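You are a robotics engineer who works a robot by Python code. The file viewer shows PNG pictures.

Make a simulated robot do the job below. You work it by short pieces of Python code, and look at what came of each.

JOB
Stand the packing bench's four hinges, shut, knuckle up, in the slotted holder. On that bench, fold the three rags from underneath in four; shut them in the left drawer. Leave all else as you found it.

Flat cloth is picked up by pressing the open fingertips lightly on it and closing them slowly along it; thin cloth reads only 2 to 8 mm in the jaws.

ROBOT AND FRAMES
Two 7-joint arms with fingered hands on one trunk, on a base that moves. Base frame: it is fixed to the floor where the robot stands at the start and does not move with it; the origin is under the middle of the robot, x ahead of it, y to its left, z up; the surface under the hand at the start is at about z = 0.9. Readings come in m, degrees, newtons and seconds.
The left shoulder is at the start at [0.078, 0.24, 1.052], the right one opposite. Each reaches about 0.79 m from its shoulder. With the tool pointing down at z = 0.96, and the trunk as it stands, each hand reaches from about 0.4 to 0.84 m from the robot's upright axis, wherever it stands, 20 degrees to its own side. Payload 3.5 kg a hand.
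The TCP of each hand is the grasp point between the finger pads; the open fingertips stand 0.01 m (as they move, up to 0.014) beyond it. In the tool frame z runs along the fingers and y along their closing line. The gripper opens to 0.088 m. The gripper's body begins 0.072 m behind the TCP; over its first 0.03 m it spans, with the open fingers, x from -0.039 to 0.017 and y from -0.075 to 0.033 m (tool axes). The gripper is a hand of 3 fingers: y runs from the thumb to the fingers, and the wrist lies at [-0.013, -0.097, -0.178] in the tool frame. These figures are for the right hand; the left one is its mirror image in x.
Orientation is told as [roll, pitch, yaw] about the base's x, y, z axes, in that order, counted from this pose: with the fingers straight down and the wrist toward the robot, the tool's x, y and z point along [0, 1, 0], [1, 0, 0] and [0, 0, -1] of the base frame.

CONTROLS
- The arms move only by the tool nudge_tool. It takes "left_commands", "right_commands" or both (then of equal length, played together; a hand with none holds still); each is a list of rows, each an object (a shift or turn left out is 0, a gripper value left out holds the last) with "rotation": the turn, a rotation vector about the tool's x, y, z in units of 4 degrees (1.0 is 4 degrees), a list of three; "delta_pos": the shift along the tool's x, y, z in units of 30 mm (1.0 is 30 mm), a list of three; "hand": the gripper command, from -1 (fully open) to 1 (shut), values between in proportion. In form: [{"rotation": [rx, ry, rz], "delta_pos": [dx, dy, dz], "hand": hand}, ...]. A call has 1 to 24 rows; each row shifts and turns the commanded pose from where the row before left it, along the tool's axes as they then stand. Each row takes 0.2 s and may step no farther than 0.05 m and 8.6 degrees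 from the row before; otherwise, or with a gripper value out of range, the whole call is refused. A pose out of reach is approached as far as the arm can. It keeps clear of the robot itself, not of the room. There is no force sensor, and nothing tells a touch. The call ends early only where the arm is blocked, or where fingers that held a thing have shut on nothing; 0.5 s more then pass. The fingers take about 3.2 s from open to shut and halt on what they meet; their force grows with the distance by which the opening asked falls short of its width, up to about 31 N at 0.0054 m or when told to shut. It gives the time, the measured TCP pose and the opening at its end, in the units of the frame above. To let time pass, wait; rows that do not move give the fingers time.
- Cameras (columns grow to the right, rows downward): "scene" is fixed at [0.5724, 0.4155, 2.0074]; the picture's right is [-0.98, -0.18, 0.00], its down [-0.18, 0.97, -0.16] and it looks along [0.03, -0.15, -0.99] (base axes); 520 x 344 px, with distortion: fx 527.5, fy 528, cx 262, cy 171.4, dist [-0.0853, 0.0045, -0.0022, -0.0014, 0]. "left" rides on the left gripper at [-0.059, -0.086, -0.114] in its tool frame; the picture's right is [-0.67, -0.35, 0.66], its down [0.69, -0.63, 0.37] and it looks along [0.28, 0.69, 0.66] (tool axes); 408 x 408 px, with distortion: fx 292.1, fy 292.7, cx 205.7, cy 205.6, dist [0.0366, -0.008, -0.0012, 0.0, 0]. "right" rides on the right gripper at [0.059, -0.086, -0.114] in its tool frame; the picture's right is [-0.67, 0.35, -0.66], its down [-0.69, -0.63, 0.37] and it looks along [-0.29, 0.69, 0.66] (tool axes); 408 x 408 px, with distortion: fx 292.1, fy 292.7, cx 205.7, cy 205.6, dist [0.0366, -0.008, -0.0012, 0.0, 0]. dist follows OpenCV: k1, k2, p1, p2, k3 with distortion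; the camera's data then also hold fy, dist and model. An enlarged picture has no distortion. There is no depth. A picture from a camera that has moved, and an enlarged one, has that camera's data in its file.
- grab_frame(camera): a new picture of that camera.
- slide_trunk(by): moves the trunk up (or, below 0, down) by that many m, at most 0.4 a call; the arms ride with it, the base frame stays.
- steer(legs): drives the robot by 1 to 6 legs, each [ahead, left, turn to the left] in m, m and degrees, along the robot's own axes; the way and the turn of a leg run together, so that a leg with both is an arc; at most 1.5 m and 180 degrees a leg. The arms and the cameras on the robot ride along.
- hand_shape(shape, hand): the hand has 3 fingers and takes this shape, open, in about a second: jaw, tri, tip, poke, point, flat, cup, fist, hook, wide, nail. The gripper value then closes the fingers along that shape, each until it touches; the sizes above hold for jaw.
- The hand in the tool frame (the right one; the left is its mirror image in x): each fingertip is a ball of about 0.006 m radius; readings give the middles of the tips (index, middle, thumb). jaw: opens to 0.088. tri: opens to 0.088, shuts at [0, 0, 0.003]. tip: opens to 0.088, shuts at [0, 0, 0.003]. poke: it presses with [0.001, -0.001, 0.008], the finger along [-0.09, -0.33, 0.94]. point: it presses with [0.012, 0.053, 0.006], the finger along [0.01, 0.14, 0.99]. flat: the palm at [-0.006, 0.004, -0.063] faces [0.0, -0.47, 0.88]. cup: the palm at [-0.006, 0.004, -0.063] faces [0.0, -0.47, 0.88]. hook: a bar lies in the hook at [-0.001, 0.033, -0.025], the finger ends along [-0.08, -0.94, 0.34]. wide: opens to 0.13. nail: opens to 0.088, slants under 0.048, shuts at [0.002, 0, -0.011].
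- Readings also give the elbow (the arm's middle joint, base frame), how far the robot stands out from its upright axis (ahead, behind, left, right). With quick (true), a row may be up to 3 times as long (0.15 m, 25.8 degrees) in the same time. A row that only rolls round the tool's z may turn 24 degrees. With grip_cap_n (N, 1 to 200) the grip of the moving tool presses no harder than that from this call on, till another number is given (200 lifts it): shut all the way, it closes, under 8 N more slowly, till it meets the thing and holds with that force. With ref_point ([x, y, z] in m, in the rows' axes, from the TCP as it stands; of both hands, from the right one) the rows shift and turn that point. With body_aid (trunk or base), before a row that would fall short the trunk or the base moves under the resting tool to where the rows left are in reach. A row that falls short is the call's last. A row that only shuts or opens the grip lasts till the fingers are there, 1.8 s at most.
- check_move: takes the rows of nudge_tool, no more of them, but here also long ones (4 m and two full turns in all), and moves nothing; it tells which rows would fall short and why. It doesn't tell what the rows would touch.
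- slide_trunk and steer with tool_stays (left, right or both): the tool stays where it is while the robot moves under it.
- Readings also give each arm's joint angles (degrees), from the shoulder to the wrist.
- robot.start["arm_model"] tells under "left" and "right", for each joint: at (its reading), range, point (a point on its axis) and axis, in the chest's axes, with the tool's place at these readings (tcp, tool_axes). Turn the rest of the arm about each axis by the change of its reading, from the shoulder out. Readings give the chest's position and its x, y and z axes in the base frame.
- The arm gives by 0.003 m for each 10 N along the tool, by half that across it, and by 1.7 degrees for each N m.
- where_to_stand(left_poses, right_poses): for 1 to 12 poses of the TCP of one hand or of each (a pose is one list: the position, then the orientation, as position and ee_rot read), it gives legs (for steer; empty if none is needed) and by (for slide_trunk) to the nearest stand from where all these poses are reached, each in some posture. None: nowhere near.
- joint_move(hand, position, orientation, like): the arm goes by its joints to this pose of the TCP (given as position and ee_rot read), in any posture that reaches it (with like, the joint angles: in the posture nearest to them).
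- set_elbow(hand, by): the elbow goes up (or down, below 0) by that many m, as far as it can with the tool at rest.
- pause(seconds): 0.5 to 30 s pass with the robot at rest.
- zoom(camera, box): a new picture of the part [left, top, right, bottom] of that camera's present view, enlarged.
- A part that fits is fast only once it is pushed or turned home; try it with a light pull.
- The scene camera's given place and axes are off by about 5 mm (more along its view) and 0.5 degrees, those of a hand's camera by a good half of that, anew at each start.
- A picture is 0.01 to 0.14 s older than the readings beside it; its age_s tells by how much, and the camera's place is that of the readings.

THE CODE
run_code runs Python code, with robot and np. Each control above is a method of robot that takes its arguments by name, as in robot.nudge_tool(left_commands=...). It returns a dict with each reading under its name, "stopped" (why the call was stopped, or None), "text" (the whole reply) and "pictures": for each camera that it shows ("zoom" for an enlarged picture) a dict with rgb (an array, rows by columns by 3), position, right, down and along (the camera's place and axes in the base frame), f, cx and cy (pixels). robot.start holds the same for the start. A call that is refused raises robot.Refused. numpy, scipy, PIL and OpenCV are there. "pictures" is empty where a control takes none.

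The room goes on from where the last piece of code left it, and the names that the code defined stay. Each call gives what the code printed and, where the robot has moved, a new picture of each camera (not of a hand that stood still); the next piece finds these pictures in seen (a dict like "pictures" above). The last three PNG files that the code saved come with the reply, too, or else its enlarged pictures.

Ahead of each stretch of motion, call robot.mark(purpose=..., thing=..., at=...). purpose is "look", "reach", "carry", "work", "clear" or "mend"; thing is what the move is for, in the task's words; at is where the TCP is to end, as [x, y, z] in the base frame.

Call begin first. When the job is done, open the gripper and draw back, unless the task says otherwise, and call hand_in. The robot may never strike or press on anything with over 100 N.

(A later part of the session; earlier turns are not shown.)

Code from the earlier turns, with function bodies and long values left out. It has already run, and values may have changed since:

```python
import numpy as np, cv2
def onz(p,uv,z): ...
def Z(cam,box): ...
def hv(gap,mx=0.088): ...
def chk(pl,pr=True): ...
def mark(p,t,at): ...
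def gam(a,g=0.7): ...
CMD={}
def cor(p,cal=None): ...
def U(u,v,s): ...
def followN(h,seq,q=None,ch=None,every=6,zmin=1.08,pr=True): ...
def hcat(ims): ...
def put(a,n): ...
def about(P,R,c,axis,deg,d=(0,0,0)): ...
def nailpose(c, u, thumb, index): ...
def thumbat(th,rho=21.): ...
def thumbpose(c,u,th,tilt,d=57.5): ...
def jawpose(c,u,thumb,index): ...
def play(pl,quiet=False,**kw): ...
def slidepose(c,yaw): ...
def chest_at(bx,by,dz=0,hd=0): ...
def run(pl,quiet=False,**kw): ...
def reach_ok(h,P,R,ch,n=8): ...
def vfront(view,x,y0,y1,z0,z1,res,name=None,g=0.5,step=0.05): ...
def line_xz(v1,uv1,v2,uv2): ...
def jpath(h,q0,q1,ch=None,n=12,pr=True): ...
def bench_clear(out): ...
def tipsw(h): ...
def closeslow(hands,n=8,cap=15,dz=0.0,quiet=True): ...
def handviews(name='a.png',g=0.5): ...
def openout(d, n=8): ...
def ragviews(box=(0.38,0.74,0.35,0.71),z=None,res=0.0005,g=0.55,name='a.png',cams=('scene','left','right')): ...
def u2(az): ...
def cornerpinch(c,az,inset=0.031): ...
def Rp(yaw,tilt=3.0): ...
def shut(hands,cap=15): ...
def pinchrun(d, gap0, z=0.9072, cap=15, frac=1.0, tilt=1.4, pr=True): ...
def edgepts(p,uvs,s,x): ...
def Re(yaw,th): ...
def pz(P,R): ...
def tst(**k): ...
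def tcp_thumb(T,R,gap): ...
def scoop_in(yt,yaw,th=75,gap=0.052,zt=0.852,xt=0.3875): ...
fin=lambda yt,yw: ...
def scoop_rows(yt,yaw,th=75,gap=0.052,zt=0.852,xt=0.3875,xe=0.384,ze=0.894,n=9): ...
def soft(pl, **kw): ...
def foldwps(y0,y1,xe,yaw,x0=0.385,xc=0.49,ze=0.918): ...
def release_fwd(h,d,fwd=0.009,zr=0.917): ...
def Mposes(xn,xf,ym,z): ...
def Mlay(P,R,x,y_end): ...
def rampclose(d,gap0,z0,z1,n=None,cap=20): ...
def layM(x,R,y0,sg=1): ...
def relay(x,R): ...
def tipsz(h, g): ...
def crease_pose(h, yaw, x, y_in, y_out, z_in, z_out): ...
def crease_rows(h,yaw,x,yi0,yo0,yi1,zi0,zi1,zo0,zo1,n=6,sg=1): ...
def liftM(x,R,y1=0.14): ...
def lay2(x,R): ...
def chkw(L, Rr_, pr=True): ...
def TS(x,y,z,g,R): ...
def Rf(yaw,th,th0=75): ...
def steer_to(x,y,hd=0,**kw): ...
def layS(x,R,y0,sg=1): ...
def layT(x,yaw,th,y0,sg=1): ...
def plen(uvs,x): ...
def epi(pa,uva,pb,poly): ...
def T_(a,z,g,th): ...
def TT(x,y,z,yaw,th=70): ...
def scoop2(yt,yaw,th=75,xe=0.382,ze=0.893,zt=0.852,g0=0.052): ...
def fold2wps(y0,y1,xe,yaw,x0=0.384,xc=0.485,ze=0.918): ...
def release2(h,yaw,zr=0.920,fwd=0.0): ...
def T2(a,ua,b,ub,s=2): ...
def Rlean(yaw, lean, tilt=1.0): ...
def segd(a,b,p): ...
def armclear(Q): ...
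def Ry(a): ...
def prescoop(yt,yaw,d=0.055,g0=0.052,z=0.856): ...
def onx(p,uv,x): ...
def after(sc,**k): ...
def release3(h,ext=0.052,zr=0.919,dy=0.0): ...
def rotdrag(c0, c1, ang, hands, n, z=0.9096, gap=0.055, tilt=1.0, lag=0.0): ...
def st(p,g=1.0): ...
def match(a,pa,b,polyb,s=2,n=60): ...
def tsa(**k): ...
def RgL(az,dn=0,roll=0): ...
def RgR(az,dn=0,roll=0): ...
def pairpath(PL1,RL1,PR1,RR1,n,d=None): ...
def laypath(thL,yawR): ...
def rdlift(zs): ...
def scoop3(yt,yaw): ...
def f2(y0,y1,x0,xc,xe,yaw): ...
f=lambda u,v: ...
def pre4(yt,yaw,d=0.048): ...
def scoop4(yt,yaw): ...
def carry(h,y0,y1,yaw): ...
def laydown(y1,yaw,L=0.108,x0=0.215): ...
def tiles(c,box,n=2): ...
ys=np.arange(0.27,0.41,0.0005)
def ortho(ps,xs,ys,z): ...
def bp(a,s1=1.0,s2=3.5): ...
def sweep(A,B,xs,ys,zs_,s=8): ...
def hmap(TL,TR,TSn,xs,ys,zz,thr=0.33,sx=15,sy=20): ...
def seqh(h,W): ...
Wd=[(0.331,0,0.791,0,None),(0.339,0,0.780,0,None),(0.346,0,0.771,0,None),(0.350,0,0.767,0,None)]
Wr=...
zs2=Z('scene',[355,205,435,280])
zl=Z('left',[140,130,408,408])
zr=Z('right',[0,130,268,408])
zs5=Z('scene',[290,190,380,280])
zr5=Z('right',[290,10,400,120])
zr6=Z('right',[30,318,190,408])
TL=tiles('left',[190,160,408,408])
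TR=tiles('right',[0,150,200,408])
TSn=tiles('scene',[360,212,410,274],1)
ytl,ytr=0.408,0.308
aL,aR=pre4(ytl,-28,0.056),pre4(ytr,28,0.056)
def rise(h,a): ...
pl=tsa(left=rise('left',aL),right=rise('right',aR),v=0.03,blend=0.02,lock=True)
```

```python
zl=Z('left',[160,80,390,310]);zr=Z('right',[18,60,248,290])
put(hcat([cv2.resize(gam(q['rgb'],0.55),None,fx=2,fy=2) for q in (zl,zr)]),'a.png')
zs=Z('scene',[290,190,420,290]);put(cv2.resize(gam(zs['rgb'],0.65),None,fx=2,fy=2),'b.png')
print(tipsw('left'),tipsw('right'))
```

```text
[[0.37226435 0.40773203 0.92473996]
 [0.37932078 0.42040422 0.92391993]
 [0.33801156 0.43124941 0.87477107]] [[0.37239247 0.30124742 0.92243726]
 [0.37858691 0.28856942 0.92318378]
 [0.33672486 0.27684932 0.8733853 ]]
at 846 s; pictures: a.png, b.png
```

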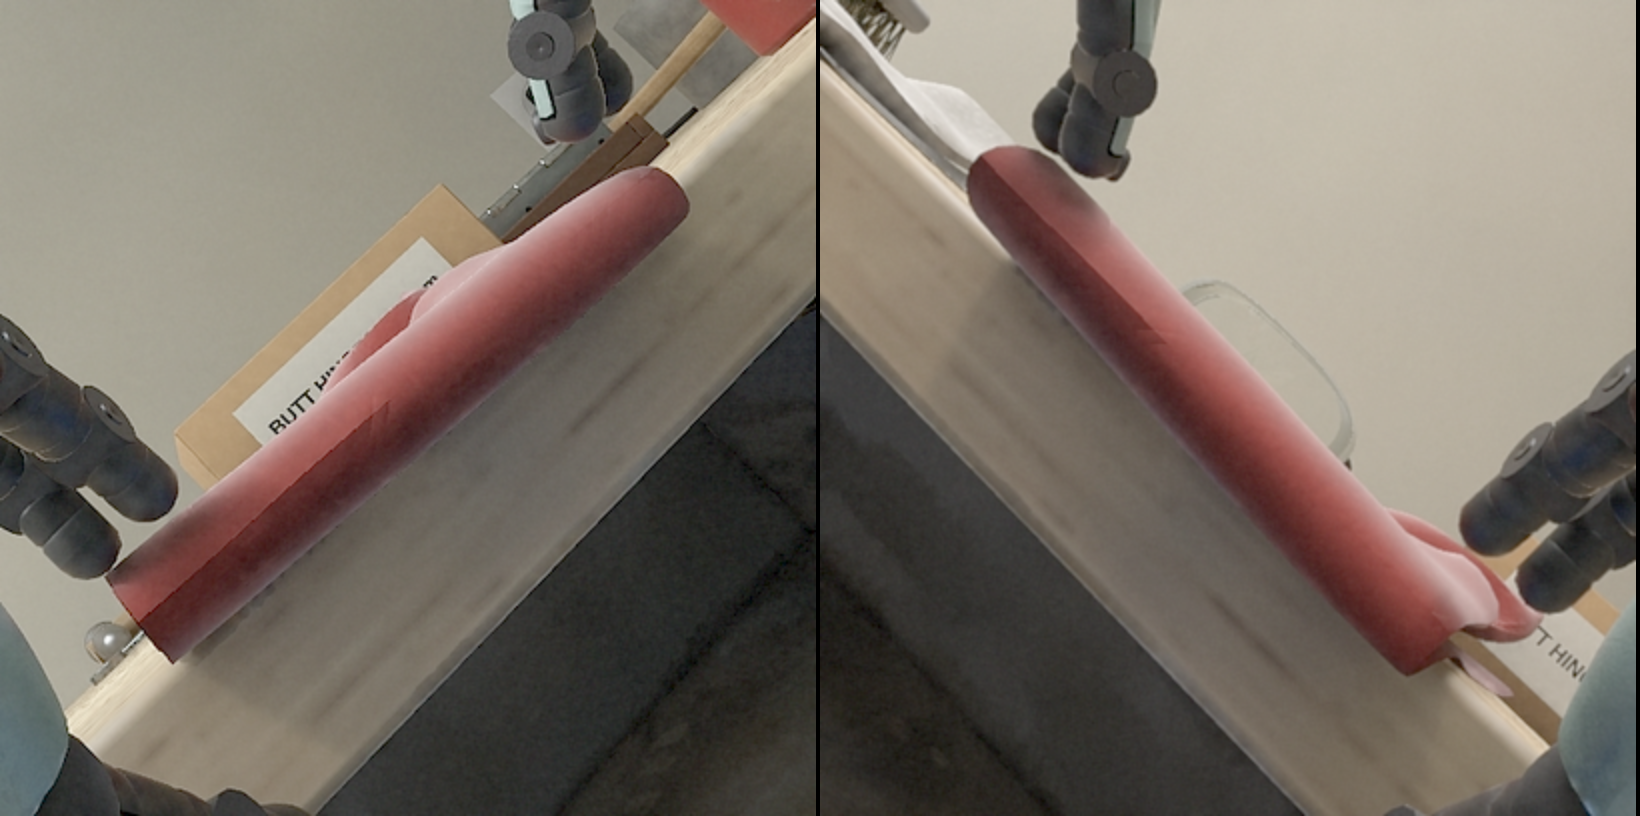

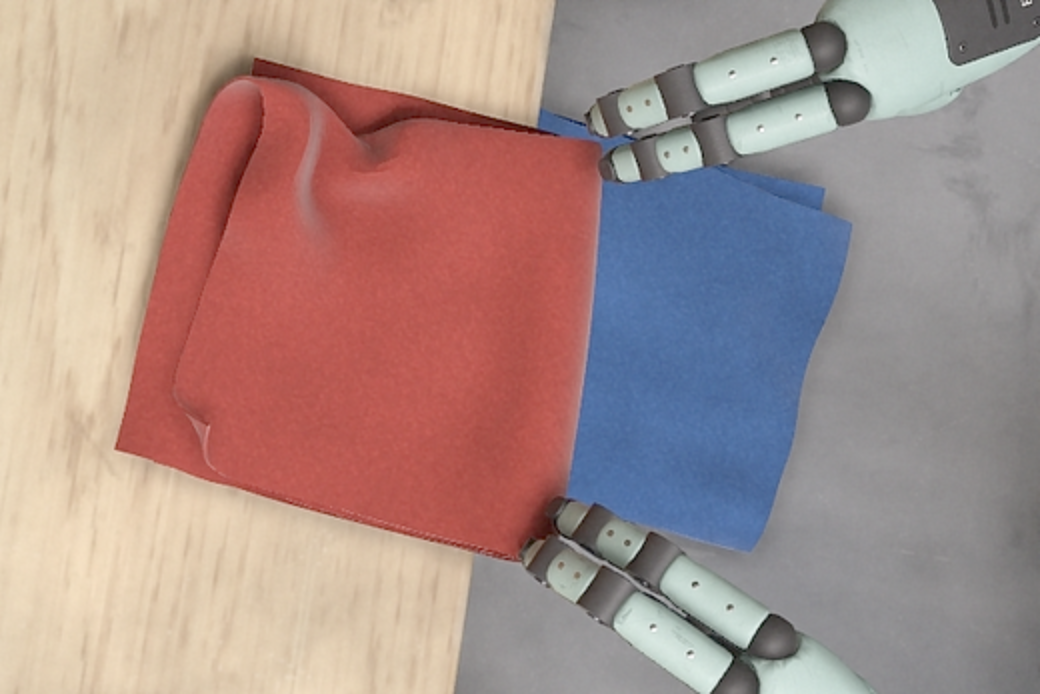

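```python
print(T2(zl,(142,628),zr,(978-820,158)),T2(zl,(172,663),zr,(972-820,208)),T2(zl,(106,577),zr,(1030-820,149)))
print(T2(zl,(689,208),zr,(1408-820,675)),T2(zl,(660,168),zr,(1455-820,628)))
ytl,ytr=0.407,0.307
sc={'left':scoop4(ytl,-28),'right':scoop4(ytr,28)}
yc=0.485;dy=yc-(ytl+ytr)/2
def carry(h,y0,y1,yaw):
    W=[(0.375,0.0,0.945,42),(0.35,0.03,0.995,25),(0.30,0.25,1.005,12),(0.24,0.75,0.965,3),(0.212,1.0,0.90,0)]
    return [(np.array([x,y0+a*(y1-y0),z]),Rf(yaw,th,50),1.0) for x,a,z,th in W]
cl=carry('left',sc['left'][-1][0][1],sc['left'][-1][0][1]+dy,-28);cr=carry('right',sc['right'][-1][0][1],sc['right'][-1][0][1]+dy,28)
ll=laydown(cl[-1][0][1],-28);lr=laydown(cr[-1][0][1],28)
ex=lambda l,yaw:[(l[-1][0]+[0.05,0,0.005],Rf(yaw,5,50),1.0)]
for h,s in (('left',[sc['left'][-1]]+cl+ll[::3]+ex(ll,-28)),('right',[sc['right'][-1]]+cr+lr[::3]+ex(lr,28))):
    print(h);followN(h,[(a[0],a[1]) for a in s],every=1)
full={'left':[sc['left'][-1]]+cl+ll+ex(ll,-28),'right':[sc['right'][-1]]+cr+lr+ex(lr,28)}
print(chk(full,False)['text'].split('\nleft fingertips')[0])
```

```text
(array([0.3726, 0.4234, 0.9075]), 0.9) (array([0.3807, 0.4232, 0.8997]), 0.9) (array([0.3782, 0.4218, 0.9168]), 0.0)
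(array([0.3771, 0.2955, 0.894 ]), 0.7) (array([0.3753, 0.2949, 0.9042]), 1.7)
left
    0 [ 19.  -7. -12.  84.  39. -18. -33.] err 0.0 elb [-0.05  0.6   0.93] wr [0.22 0.51 0.95]
    1 [ 19. -17.  -4.  94.  31. -41. -20.] err 0.0 elb [-0.06  0.56  0.94] wr [0.21 0.51 1.01]
    2 [ 26. -16.  -4. 105.  29. -77.  14.] err 0.0 elb [-0.03  0.56  0.95] wr [0.21 0.51 1.1 ]
    3 [  27.  -16.   -2.  115.   41. -105.   31.] err 0.0 elb [-0.03  0.56  0.95] wr [0.19 0.54 1.14]
    4 [  17.  -13.    3.  125.   57. -121.   37.] err 0.0 elb [-0.07  0.58  0.93] wr [0.15 0.61 1.12]
    5 [   6.   -6.    2.  123.   59. -110.   30.] err 0.0 elb [-0.12  0.62  0.92] wr [0.13 0.64 1.06]
    6 [   5.   -2.   -1.  120.   57. -102.   28.] err 0.0 elb [-0.12  0.64  0.91] wr [0.14 0.64 1.03]
    7 [  7.   3.  -3. 110.  55. -89.  23.] err 0.0 elb [-0.11  0.66  0.91] wr [0.16 0.64 1.  ]
    8 [ 14.   6.  -5.  92.  53. -74.  15.] err 0.0 elb [-0.07  0.68  0.92] wr [0.21 0.64 0.95]
    9 [ 21.   9.  -8.  78.  55. -64.  10.] err 0.0 elb [-0.04  0.69  0.94] wr [0.24 0.64 0.92]
    10 [ 28.  12. -11.  67.  57. -53.   4.] err 0.0 elb [0.   0.7  0.96] wr [0.28 0.64 0.92]
right
    0 [ 24.  30. -33.  92. -25. -11.  66.] err 0.0 elb [-0.02  0.05  0.97] wr [0.22 0.2  0.95]
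    1 [ 34.  45. -47. 102.  -8. -28.  80.] err 0.0 elb [ 0.02 -0.    1.03] wr [0.21 0.2  1.01]
    2 [ 54.  59. -61. 113.  29. -44.  85.] err 0.0 elb [ 0.06 -0.03  1.13] wr [0.21 0.21 1.1 ]
    3 [ 62.  59. -65. 120.  49. -56.  90.] err 0.0 elb [ 0.08 -0.03  1.16] wr [0.19 0.24 1.14]
    4 [ 61.  47. -68. 123.  51. -70. 103.] err 0.0 elb [0.1  0.02 1.12] wr [0.15 0.3  1.12]
    5 [ 55.  39. -73. 118.  42. -70. 106.] err 0.0 elb [0.1  0.05 1.07] wr [0.13 0.33 1.06]
    6 [ 56.  39. -77. 114.  38. -66. 108.] err 0.0 elb [0.1  0.05 1.08] wr [0.14 0.33 1.03]
    7 [ 58.  36. -82. 105.  33. -55. 107.] err 0.0 elb [0.1  0.06 1.08] wr [0.16 0.33 1.  ]
    8 [ 61.  31. -88.  86.  30. -39. 103.] err 0.0 elb [0.12 0.09 1.08] wr [0.21 0.33 0.95]
    9 [ 64.  25. -94.  72.  29. -27. 102.] err 0.0 elb [0.13 0.12 1.08] wr [0.24 0.33 0.92]
    10 [ 67.  21. -97.  59.  24. -19. 103.] err 0.0 elb [0.13 0.15 1.09] wr [0.28 0.33 0.92]
every row is in reach
at 846 s; pictures: scene
```

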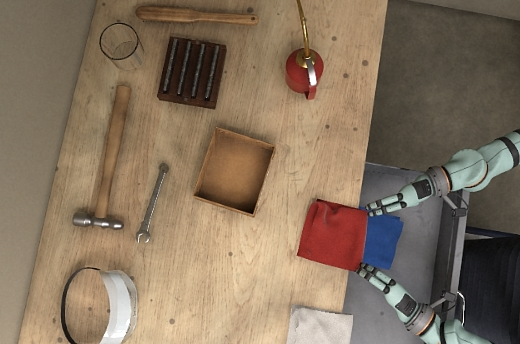

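```python
ytl,ytr=0.407,0.309
sc={'left':scoop4(ytl,-28),'right':scoop4(ytr,28)}
for i in range(3): sc['left'][i]=(sc['left'][i][0]+[0,0,0.002],)+tuple(sc['left'][i][1:])
assert chk(sc,False)['text'].startswith('every row')
mark('reach','red rag',sc['left'][-1][0])
soft(sc,grip_cap_n=15)
z1=Z('right',[20,60,260,300]);z2=Z('left',[160,70,400,310]);z3=Z('scene',[290,190,400,280])
put(hcat([cv2.resize(gam(q['rgb'],0.55),None,fx=2,fy=2) for q in (z2,z1)]),'a.png')
put(cv2.resize(gam(z3['rgb'],0.7),None,fx=2,fy=2),'b.png')
```

```text
left gap 0.0057 tips [[-2.9, 6.4, 2.2], [9.1, 6.5, 2.2], [-0.6, -7.9, 1.3]] [0.387  0.4053 0.9103] off [-0.3  0.   0.5] q [20.7, -1.5, -19.0, 84.9, 20.5, -15.1, -8.4]
right gap 0.003 tips [[9.1, 6.4, 4.1], [-8.7, 4.9, 3.8], [4.2, -7.1, 1.9]] [0.3881 0.3113 0.912 ] off [0.8 0.6 2.2] q [22.7, 29.0, -31.8, 92.3, -21.3, -10.5, 60.8]
at 850 s; pictures: scene, right, left, a.png, b.png
```

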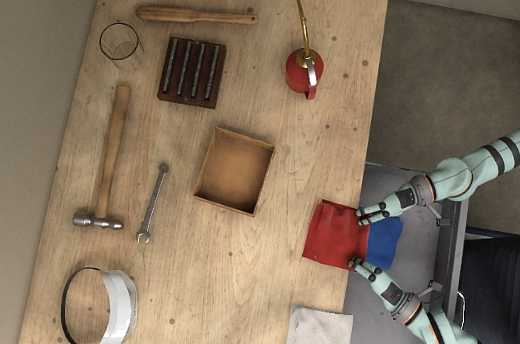

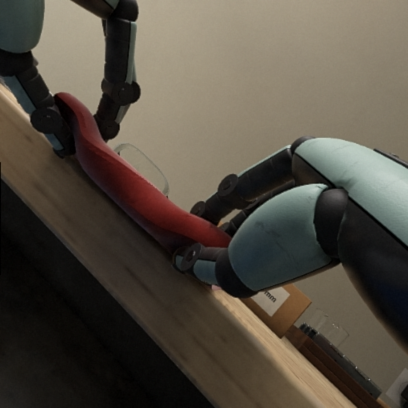

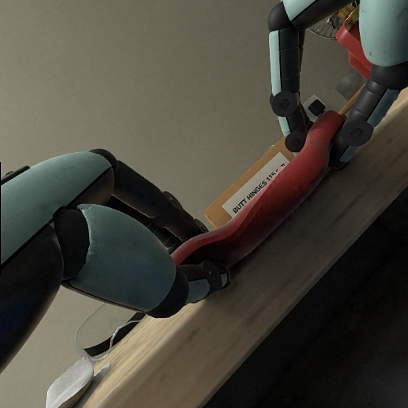

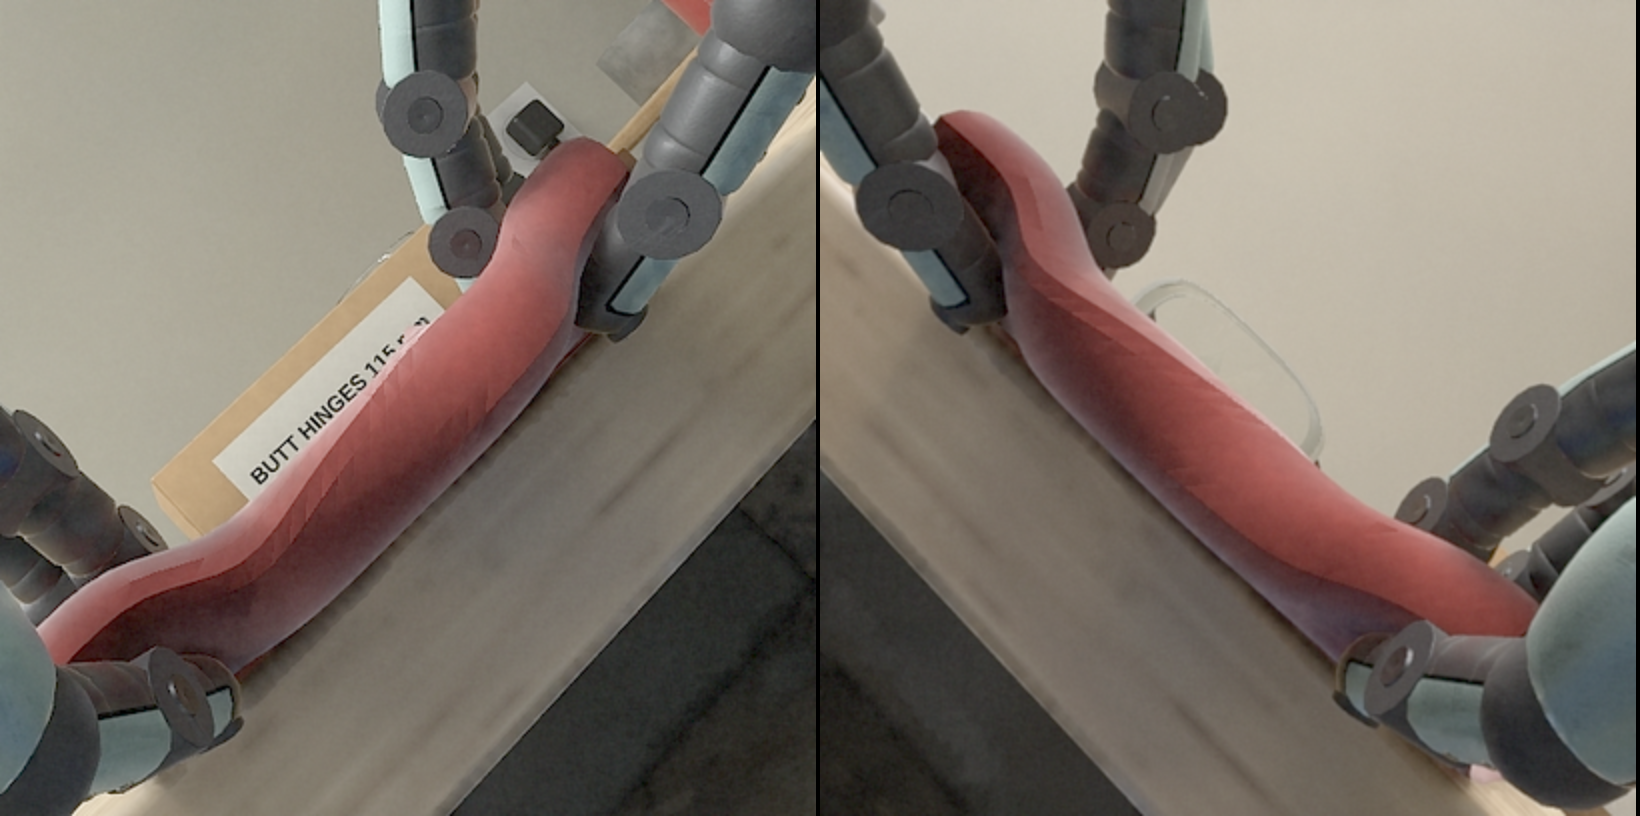

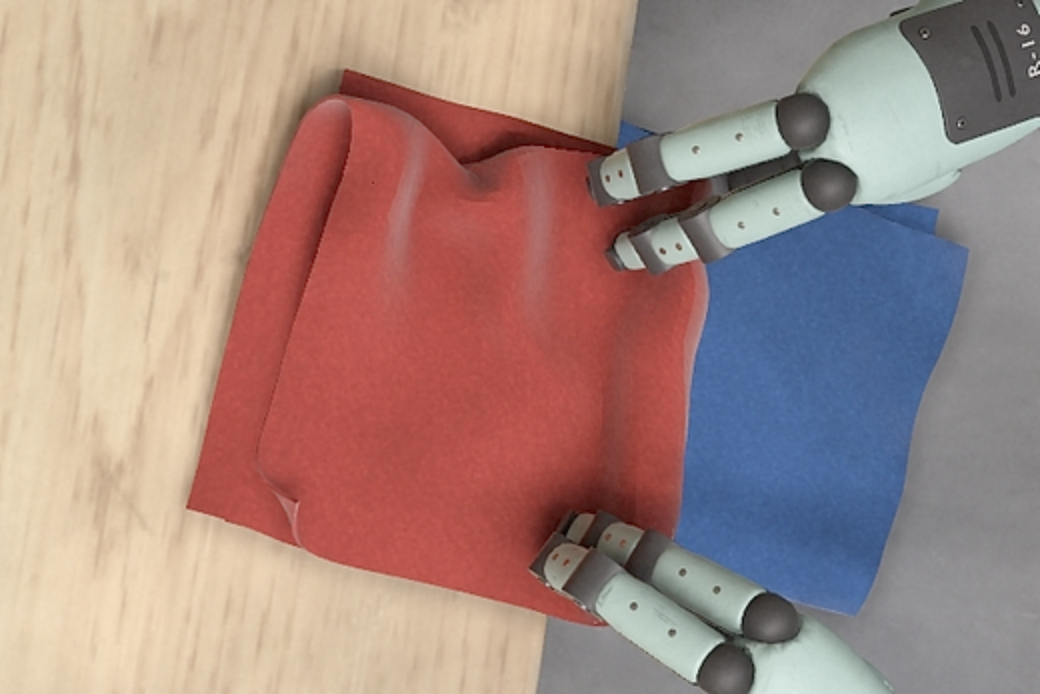

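```python
yc=0.486;dy=yc-(ytl+ytr)/2
cl=carry('left',CMD['left'][0][1],CMD['left'][0][1]+dy+0.001,-28);cr=carry('right',CMD['right'][0][1],CMD['right'][0][1]+dy-0.001,28)
pl=tsa(left=cl,right=cr,v=0.028,w=6,lock=True)
mark('carry','red rag',[0.35,cr[-1][0][1],0.767])
soft(pl,grip_cap_n=15)
zl=Z('left',[160,90,400,390]);zr=Z('right',[10,80,260,380]);zs=Z('scene',[380,235,490,344])
put(hcat([cv2.resize(gam(q['rgb'],0.55),None,fx=2,fy=2) for q in (zl,zr)]),'a.png')
put(cv2.resize(gam(zs['rgb'],0.6),None,fx=2,fy=2),'b.png')
```

```text
14 every row is in reach
left gap 0.0053 tips [[-2.9, 6.4, 2.2], [8.7, 5.8, 2.1], [0.6, -7.4, 1.9]] [0.2119 0.5348 0.9012] off [-0.1  0.5  1.2] q [9.4, 22.5, -15.1, 124.6, 61.3, -90.9, 48.5]
right gap 0.0014 tips [[4.4, 6.0, 4.0], [-9.8, 3.3, 1.0], [2.1, -7.2, 1.4]] [0.2114 0.4402 0.9006] off [-0.6  2.5  0.6] q [45.2, 34.7, -62.4, 118.1, 43.6, -76.2, 96.8]
at 853 s; pictures: scene, right, left, a.png, b.png
```

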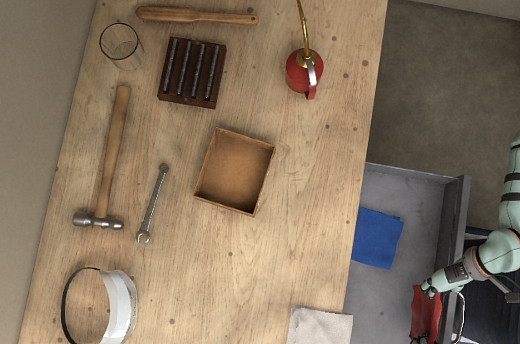

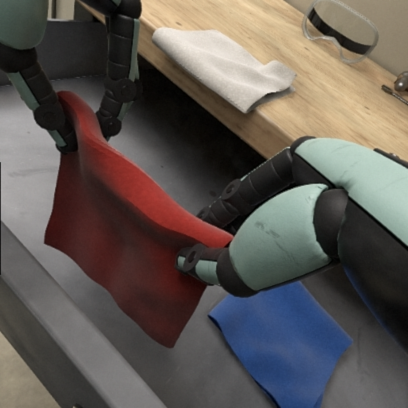

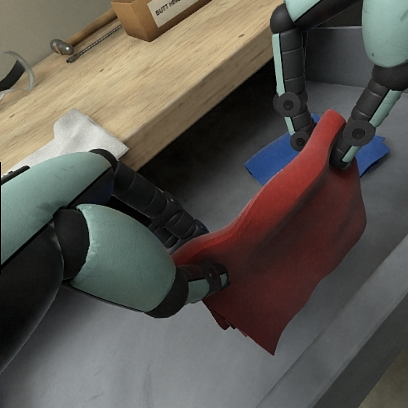

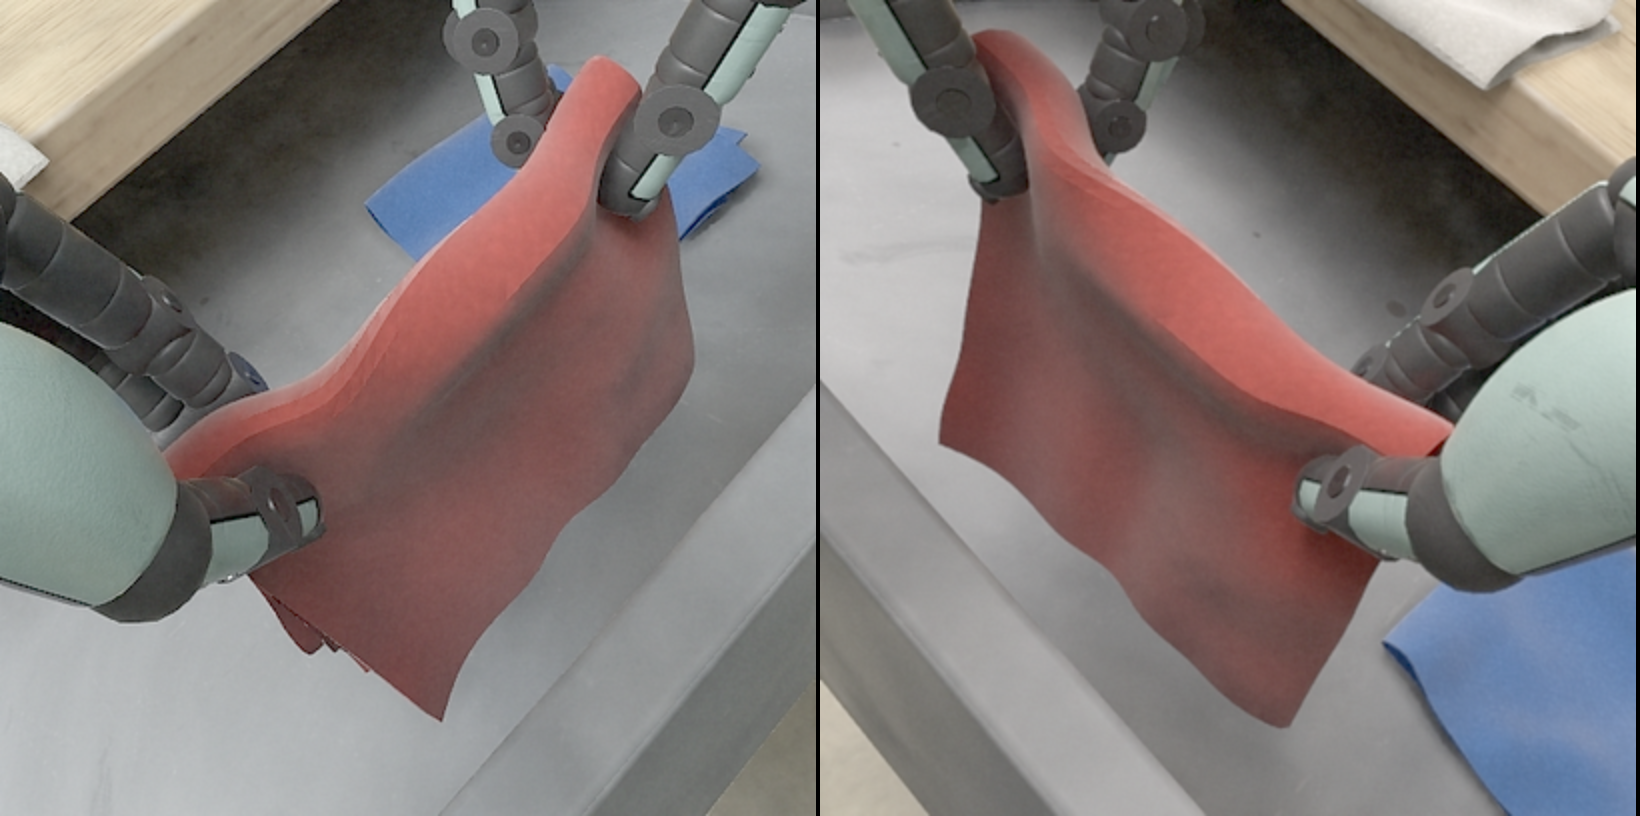

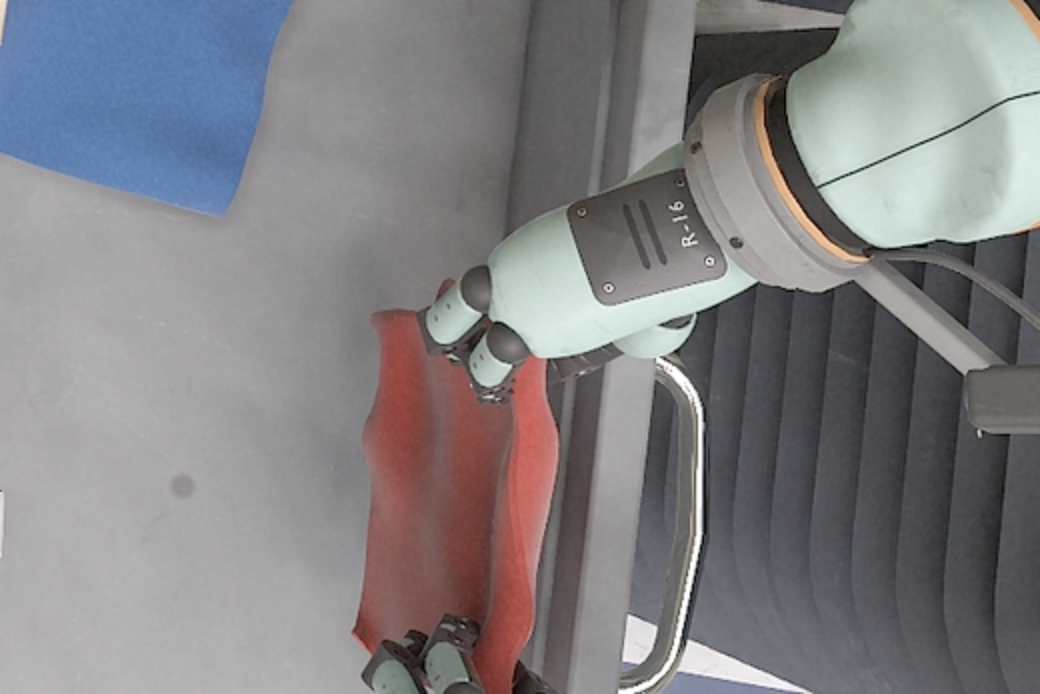

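```python
print(T2(zl,(441,720),zr,(940-820,442)))
print(T2(zl,(693,370),zr,(1283-820,726)))
print(T2(zl,(570,520),zr,(1112-820,572)))
print(T2(zs,(352,632),zl,(310,653)))
print(T2(zl,(600,58),zr,(1452-820,430)))
for z in (0.79,0.80,0.81): print([onz(cor(zs),U(*u,2),z).round(3).tolist() for u in [(372,318),(363,440),(352,632)]])
zb=Z('right',[195,265,365,408]);put(cv2.resize(gam(zb['rgb'],0.5),None,fx=2,fy=2),'a.png')
zb2=Z('left',[340,115,408,185]);put(cv2.resize(gam(zb2['rgb'],0.5),None,fx=2,fy=2),'b.png')
```

```text
(array([0.195 , 0.54  , 0.7982]), 0.4)
(array([0.2087, 0.416 , 0.8011]), 1.7)
(array([0.2032, 0.4774, 0.8039]), 0.6)
(array([0.2262, 0.549 , 0.8107]), 4.7)
(array([0.2151, 0.4313, 0.9204]), 1.0)
[[0.227, 0.434, 0.79], [0.225, 0.478, 0.79], [0.22, 0.546, 0.79]]
[[0.23, 0.434, 0.8], [0.228, 0.478, 0.8], [0.223, 0.545, 0.8]]
[[0.233, 0.434, 0.81], [0.231, 0.477, 0.81], [0.226, 0.544, 0.81]]
at 854 s; pictures: a.png, b.png
```

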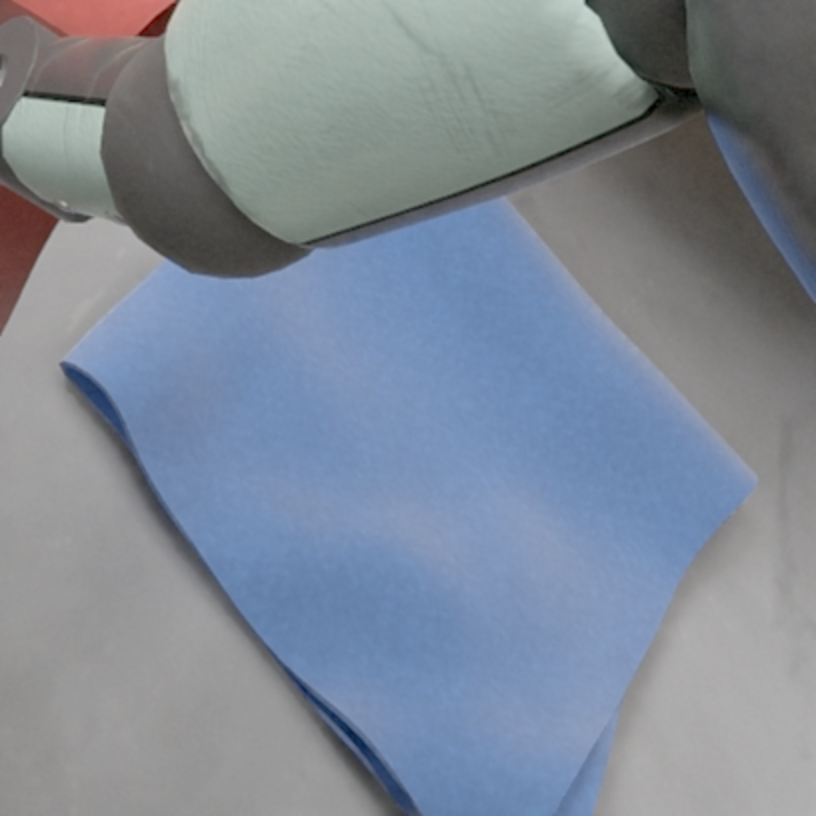

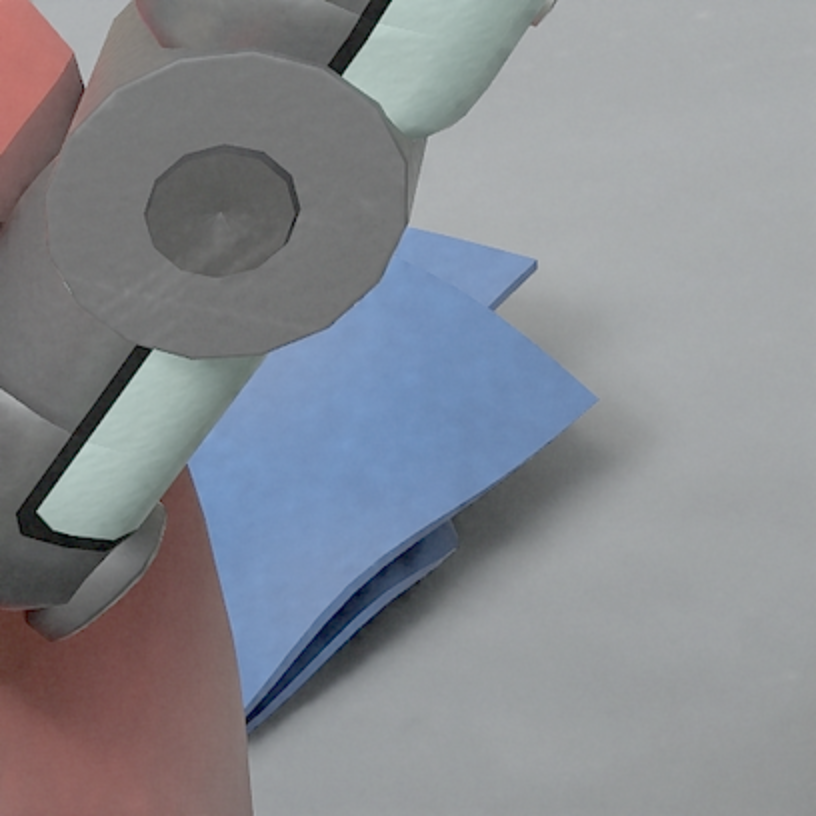

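```python
Wd=[(0.210,0,0.885,0,None),(0.213,0,0.869,0,None),(0.223,0,0.854,0,None),(0.238,0,0.842,0,None),(0.255,0,0.830,0,None),(0.273,0,0.818,0,None),(0.291,0,0.805,0,None),(0.308,0,0.793,0,None),(0.322,0,0.784,0,None),(0.330,0,0.779,0,None)]
pl={h:seqh(h,Wd) for h in ('left','right')}
assert chk(pl,False)['text'].startswith('every row')
mark('carry','red rag',[0.347,CMD['right'][0][1],0.767])
soft(pl,grip_cap_n=15)
zl=Z('left',[140,90,408,408]);zr=Z('right',[0,90,268,408]);zs=Z('scene',[345,260,435,344])
put(hcat([cv2.resize(gam(q['rgb'],0.5),None,fx=2,fy=2) for q in (zl,zr)]),'a.png')
put(cv2.resize(gam(zs['rgb'],0.55),None,fx=2,fy=2),'b.png')
TL=tiles('left',[190,160,408,408]);TR=tiles('right',[0,120,200,408]);TSn=tiles('scene',[366,272,410,338],1)
hmap(TL,TR,TSn,np.arange(0.225,0.32,0.0005),np.arange(0.415,0.56,0.0005),np.arange(0.745,0.79,0.0005))
```

```text
left gap 0.0053 tips [[-2.9, 6.4, 2.2], [8.7, 5.8, 2.1], [0.1, -7.3, 2.1]] [0.3298 0.5348 0.7796] off [-0.2  0.5  0.6] q [23.0, 16.7, -16.7, 80.8, 57.5, -61.5, 19.0]
right gap 0.0014 tips [[4.4, 6.0, 4.0], [-9.8, 3.3, 1.0], [2.1, -7.2, 1.4]] [0.3299 0.4402 0.7794] off [-0.1  2.5  0.4] q [51.1, 24.3, -69.5, 73.8, 40.8, -38.0, 73.1]
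    y:   420  430  440  450  460  470  480  490  500  510  520  530  540  550  560
x 0.230    .    .    .    .    .    .    .    .    .    .    .    .    .    .    .
x 0.238    .    .    .    .    .    .    .    .    .    .    .    .    .    .    .
x 0.245    .    .    .   12    .    .    .    .    .   10    8    .    .    .    .
x 0.253    .    .   15   13   12   13    .    .   10   10    9    8    .    .    .
x 0.260   37   19   19   17   16   14    .    9   10   10    9    8    .    .    .
x 0.268   16   18   18   17   15   13    7    8   10   10    9    9    9    4    .
x 0.275   17   16   17   16   10   10    6    6    9   10    9    9    9    3    .
x 0.283    .    2   15   14   12    7    5    5    8    8    9    9    9    3   39
x 0.290    .    4   14   13    6    5    5    4    7    6    7    8    9    3    .
x 0.298    .   31   13   10    5    5    4    4    6    5    6    8    .    .    .
x 0.305    .    5    .    9   21   21   36   36    6   19    .    7    .   -1   -2
x 0.313   13    4    6   16   40   29   38   37   37   19   35   19   27   20    .
at 856 s; pictures: scene, right, left, a.png, b.png
```

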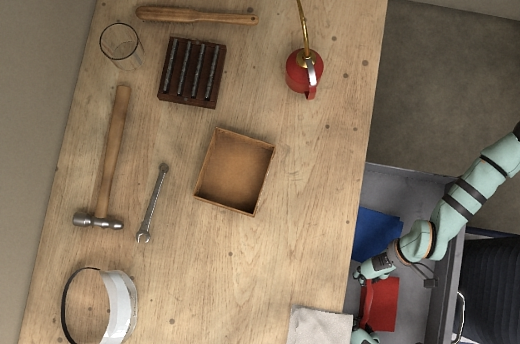

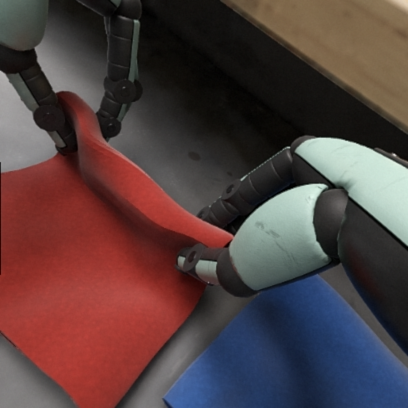

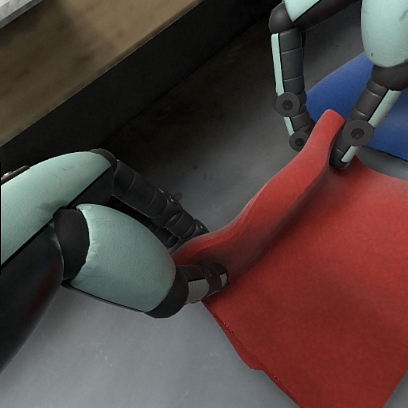

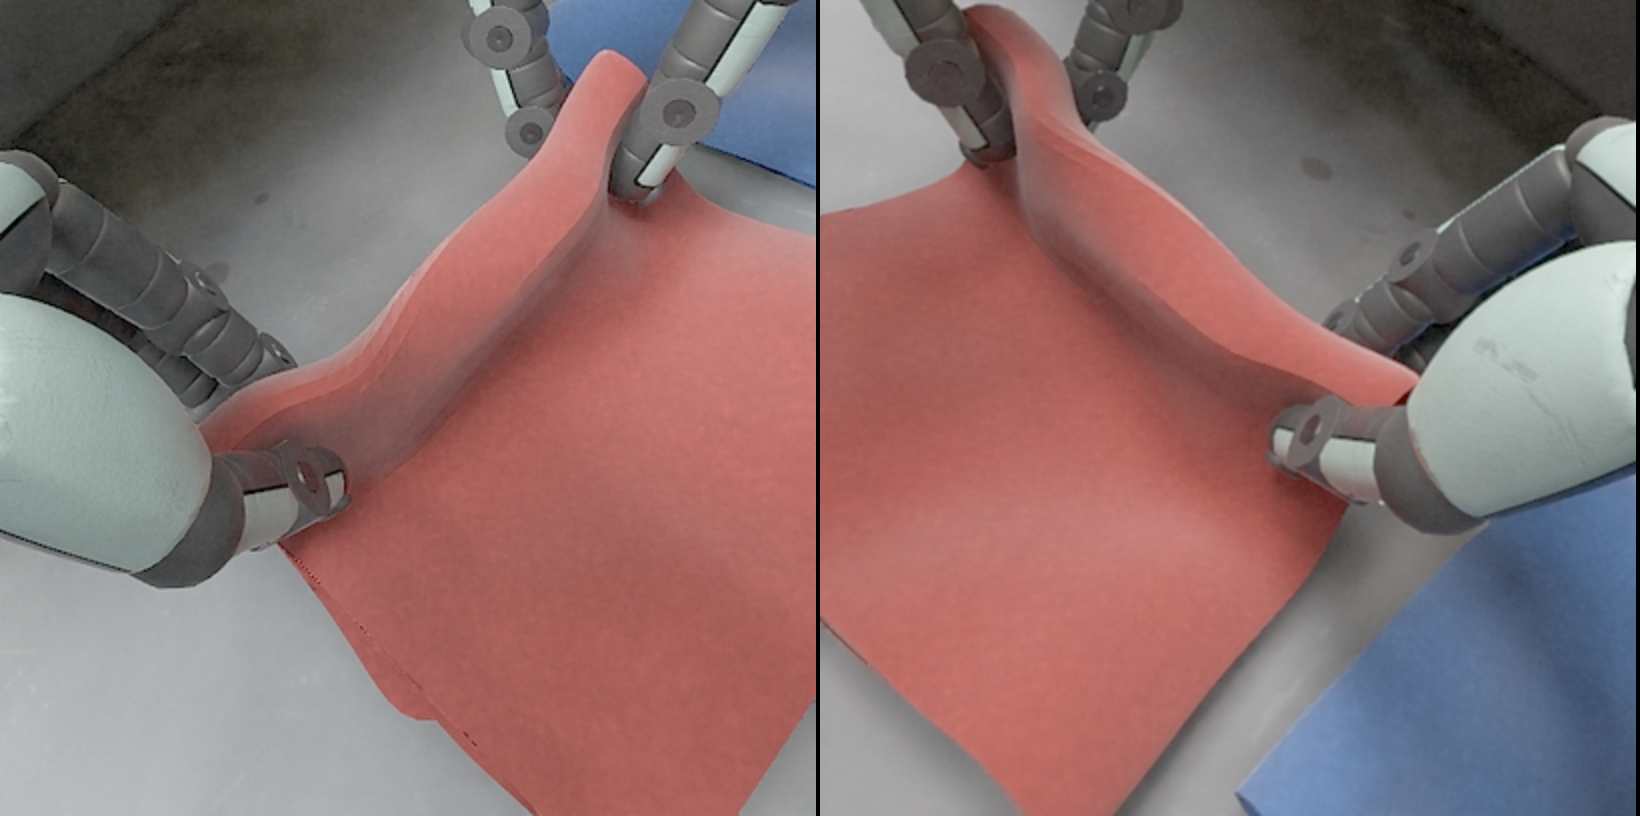

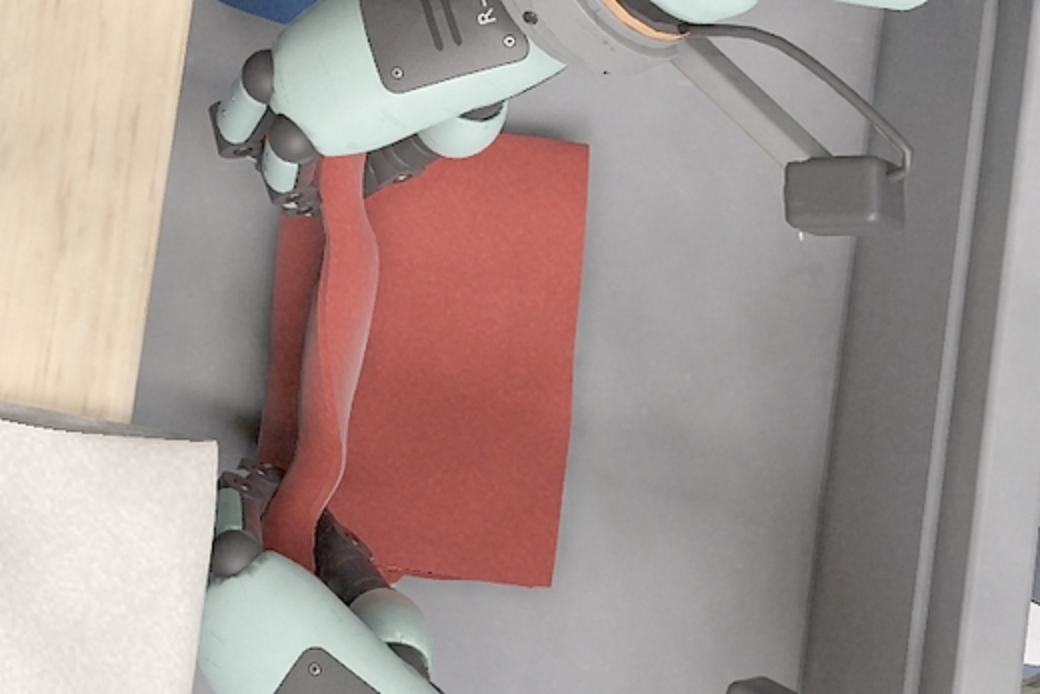

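```python
z1=Z('left',[205,300,310,405]);z2=Z('right',[0,318,90,408])
put(hcat([cv2.resize(gam(q['rgb'],0.45),None,fx=2,fy=2) for q in (z1,z2)]),'a.png')
for u in [(380,690),(415,718),(437,720)]: print(onz(cor(zl),U(*u,2),0.749).round(4))
for u in [(588,145),(551,586)]: print(onz(cor(zs),U(*u,2),0.755).round(4))
```

```text
[0.2973 0.5543 0.749 ]
[0.2892 0.5527 0.749 ]
[0.2862 0.55   0.749 ]
[0.2511 0.4203 0.755 ]
[0.245  0.5454 0.755 ]
at 856 s; pictures: a.png
```

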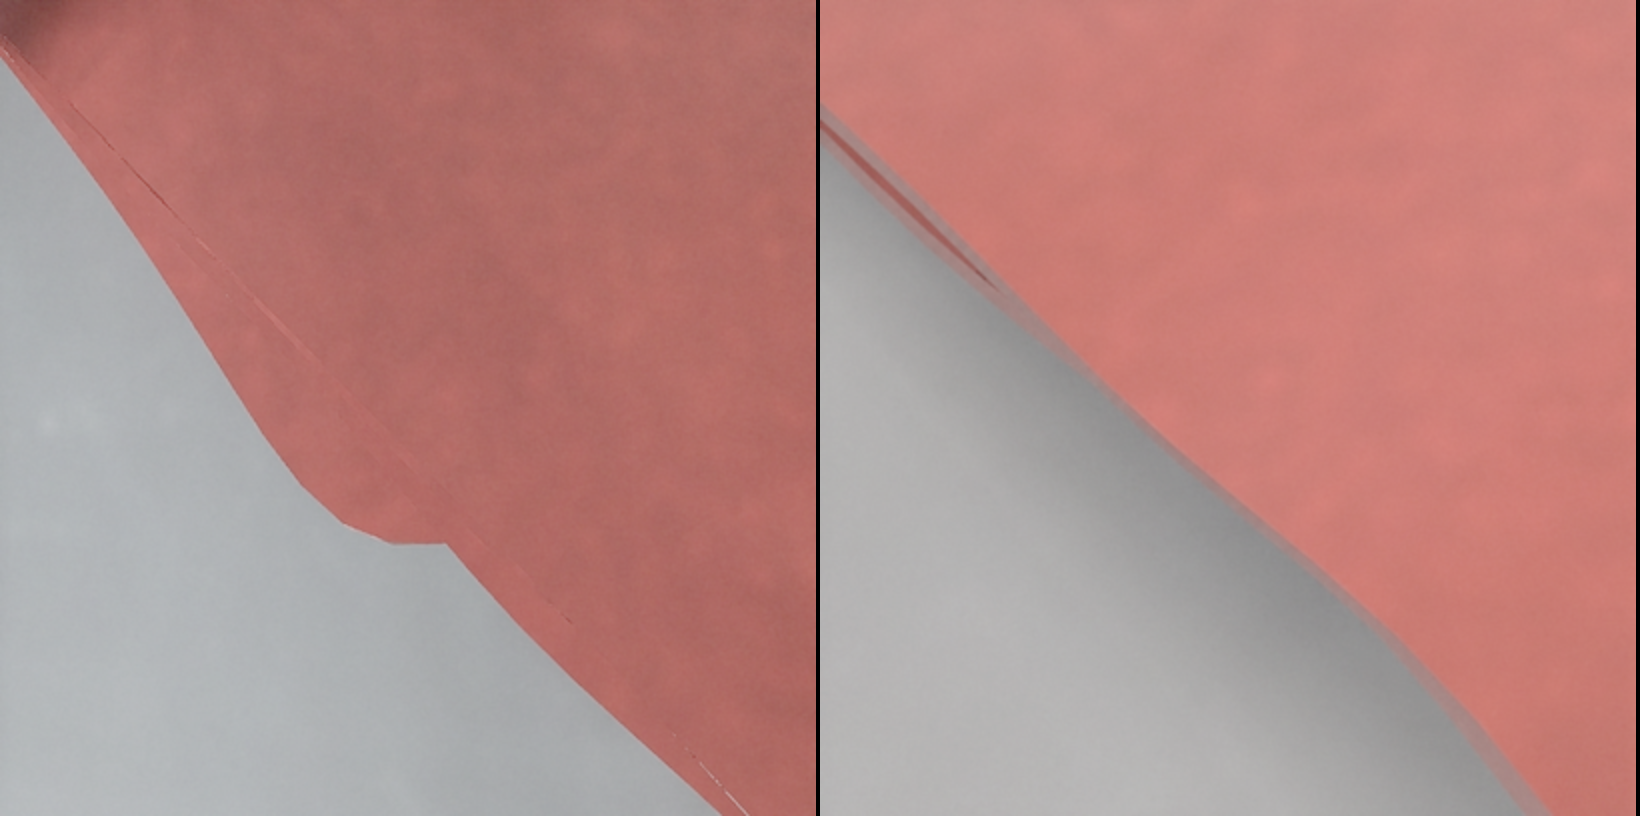

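```python
Wd=[(0.335,0,0.772,0,None),(0.342,0,0.767,0,None),(0.349,0,0.7655,0,None),(0.355,0,0.7655,0,None)]
Wr=[(0.357,-0.001,0.766,0,0.013),(0.360,-0.002,0.767,1,0.019),(0.364,-0.003,0.768,2,0.024),(0.368,-0.004,0.769,3,0.029),(0.371,-0.005,0.771,5,0.034),(0.373,-0.005,0.777,9,0.038),(0.372,-0.005,0.786,13,0.04),(0.368,-0.005,0.796,18,0.04)]
pl={h:seqh(h,Wd+Wr) for h in ('left','right')}
assert chk(pl,False)['text'].startswith('every row')
mark('carry','red rag',pl['right'][3][0])
soft(pl,grip_cap_n=15)
zs=Z('scene',[335,260,425,344]);zl=Z('left',[140,130,408,408]);zr=Z('right',[0,130,268,408])
put(cv2.resize(gam(zs['rgb'],0.55),None,fx=2,fy=2),'a.png')
put(hcat([cv2.resize(gam(q['rgb'],0.5),None,fx=2,fy=2) for q in (zl,zr)]),'b.png')
TL=tiles('left',[190,160,408,408]);TR=tiles('right',[0,120,200,408]);TSn=tiles('scene',[350,272,400,338],1)
hmap(TL,TR,TSn,np.arange(0.25,0.37,0.0005),np.arange(0.415,0.56,0.0005),np.arange(0.745,0.78,0.0005))
```

```text
left gap 0.0384 tips [[-5.2, 25.7, 3.1], [8.9, 26.0, 2.9], [-0.6, -26.8, 2.4]] [0.3665 0.5314 0.7959] off [-1.5  2.1 -0.1] q [21.4, 15.2, -16.4, 79.7, 51.0, -40.7, 2.4]
right gap 0.0375 tips [[4.3, 26.0, 3.9], [-9.9, 25.1, 4.6], [0.1, -26.2, 3.3]] [0.368  0.4453 0.7962] off [0.  2.6 0.2] q [43.5, 19.2, -58.8, 71.3, 10.6, -31.4, 73.8]
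    y:   420  430  440  450  460  470  480  490  500  510  520  530  540  550  560
x 0.255    .    .    .    .    .    .    .    .    .    .    .    .    .    .    .
x 0.263    .    .    .    .    .    .    .    .    .    .    .    .    .    .    .
x 0.270    .    .    .    .    .    .    .    .    .    .    .    .    .    .    .
x 0.278    .    .    .    .    .    .    .    .    .    .    .    .    .    .    .
x 0.285    .    .    .   12    .    .    .    .    .    .    .    .    .    .    .
x 0.293    .    .    .   11    9    .    .    .    .   11   10    .    .    .    .
x 0.300    .    .   14   10    8    7    6    .   10   10   10    9    .    .    .
x 0.308    .    .   12    9    7    6    6    7    .    8    8    8    .    .    .
x 0.315   17    .   11    8    7    6    6    7    8    7    6    7    .    .   32
x 0.323    .    .    .    9    8    7    7    7    8    7    6    6    .    .    .
x 0.330    .   17   24   10   10    9    8    8    8    8    6    6    .    .    .
x 0.338    .   16   25   10   11   10    8    6    7    6    6    .    .    .   13
x 0.345    .    1   25   11   11   10    8    6    5    4    5    5    .   31   31
x 0.353   23   -0   25   28   12    .   15    6    5    5    5    .    .    .    6
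x 0.360   19    .   16   28   13   14    9   10    6    6   11    .    .    .    3
x 0.368   -0   21   21   -2   12   14   13    .    7    7    2   33   13    8   30
at 860 s; pictures: scene, right, left, a.png, b.png
```

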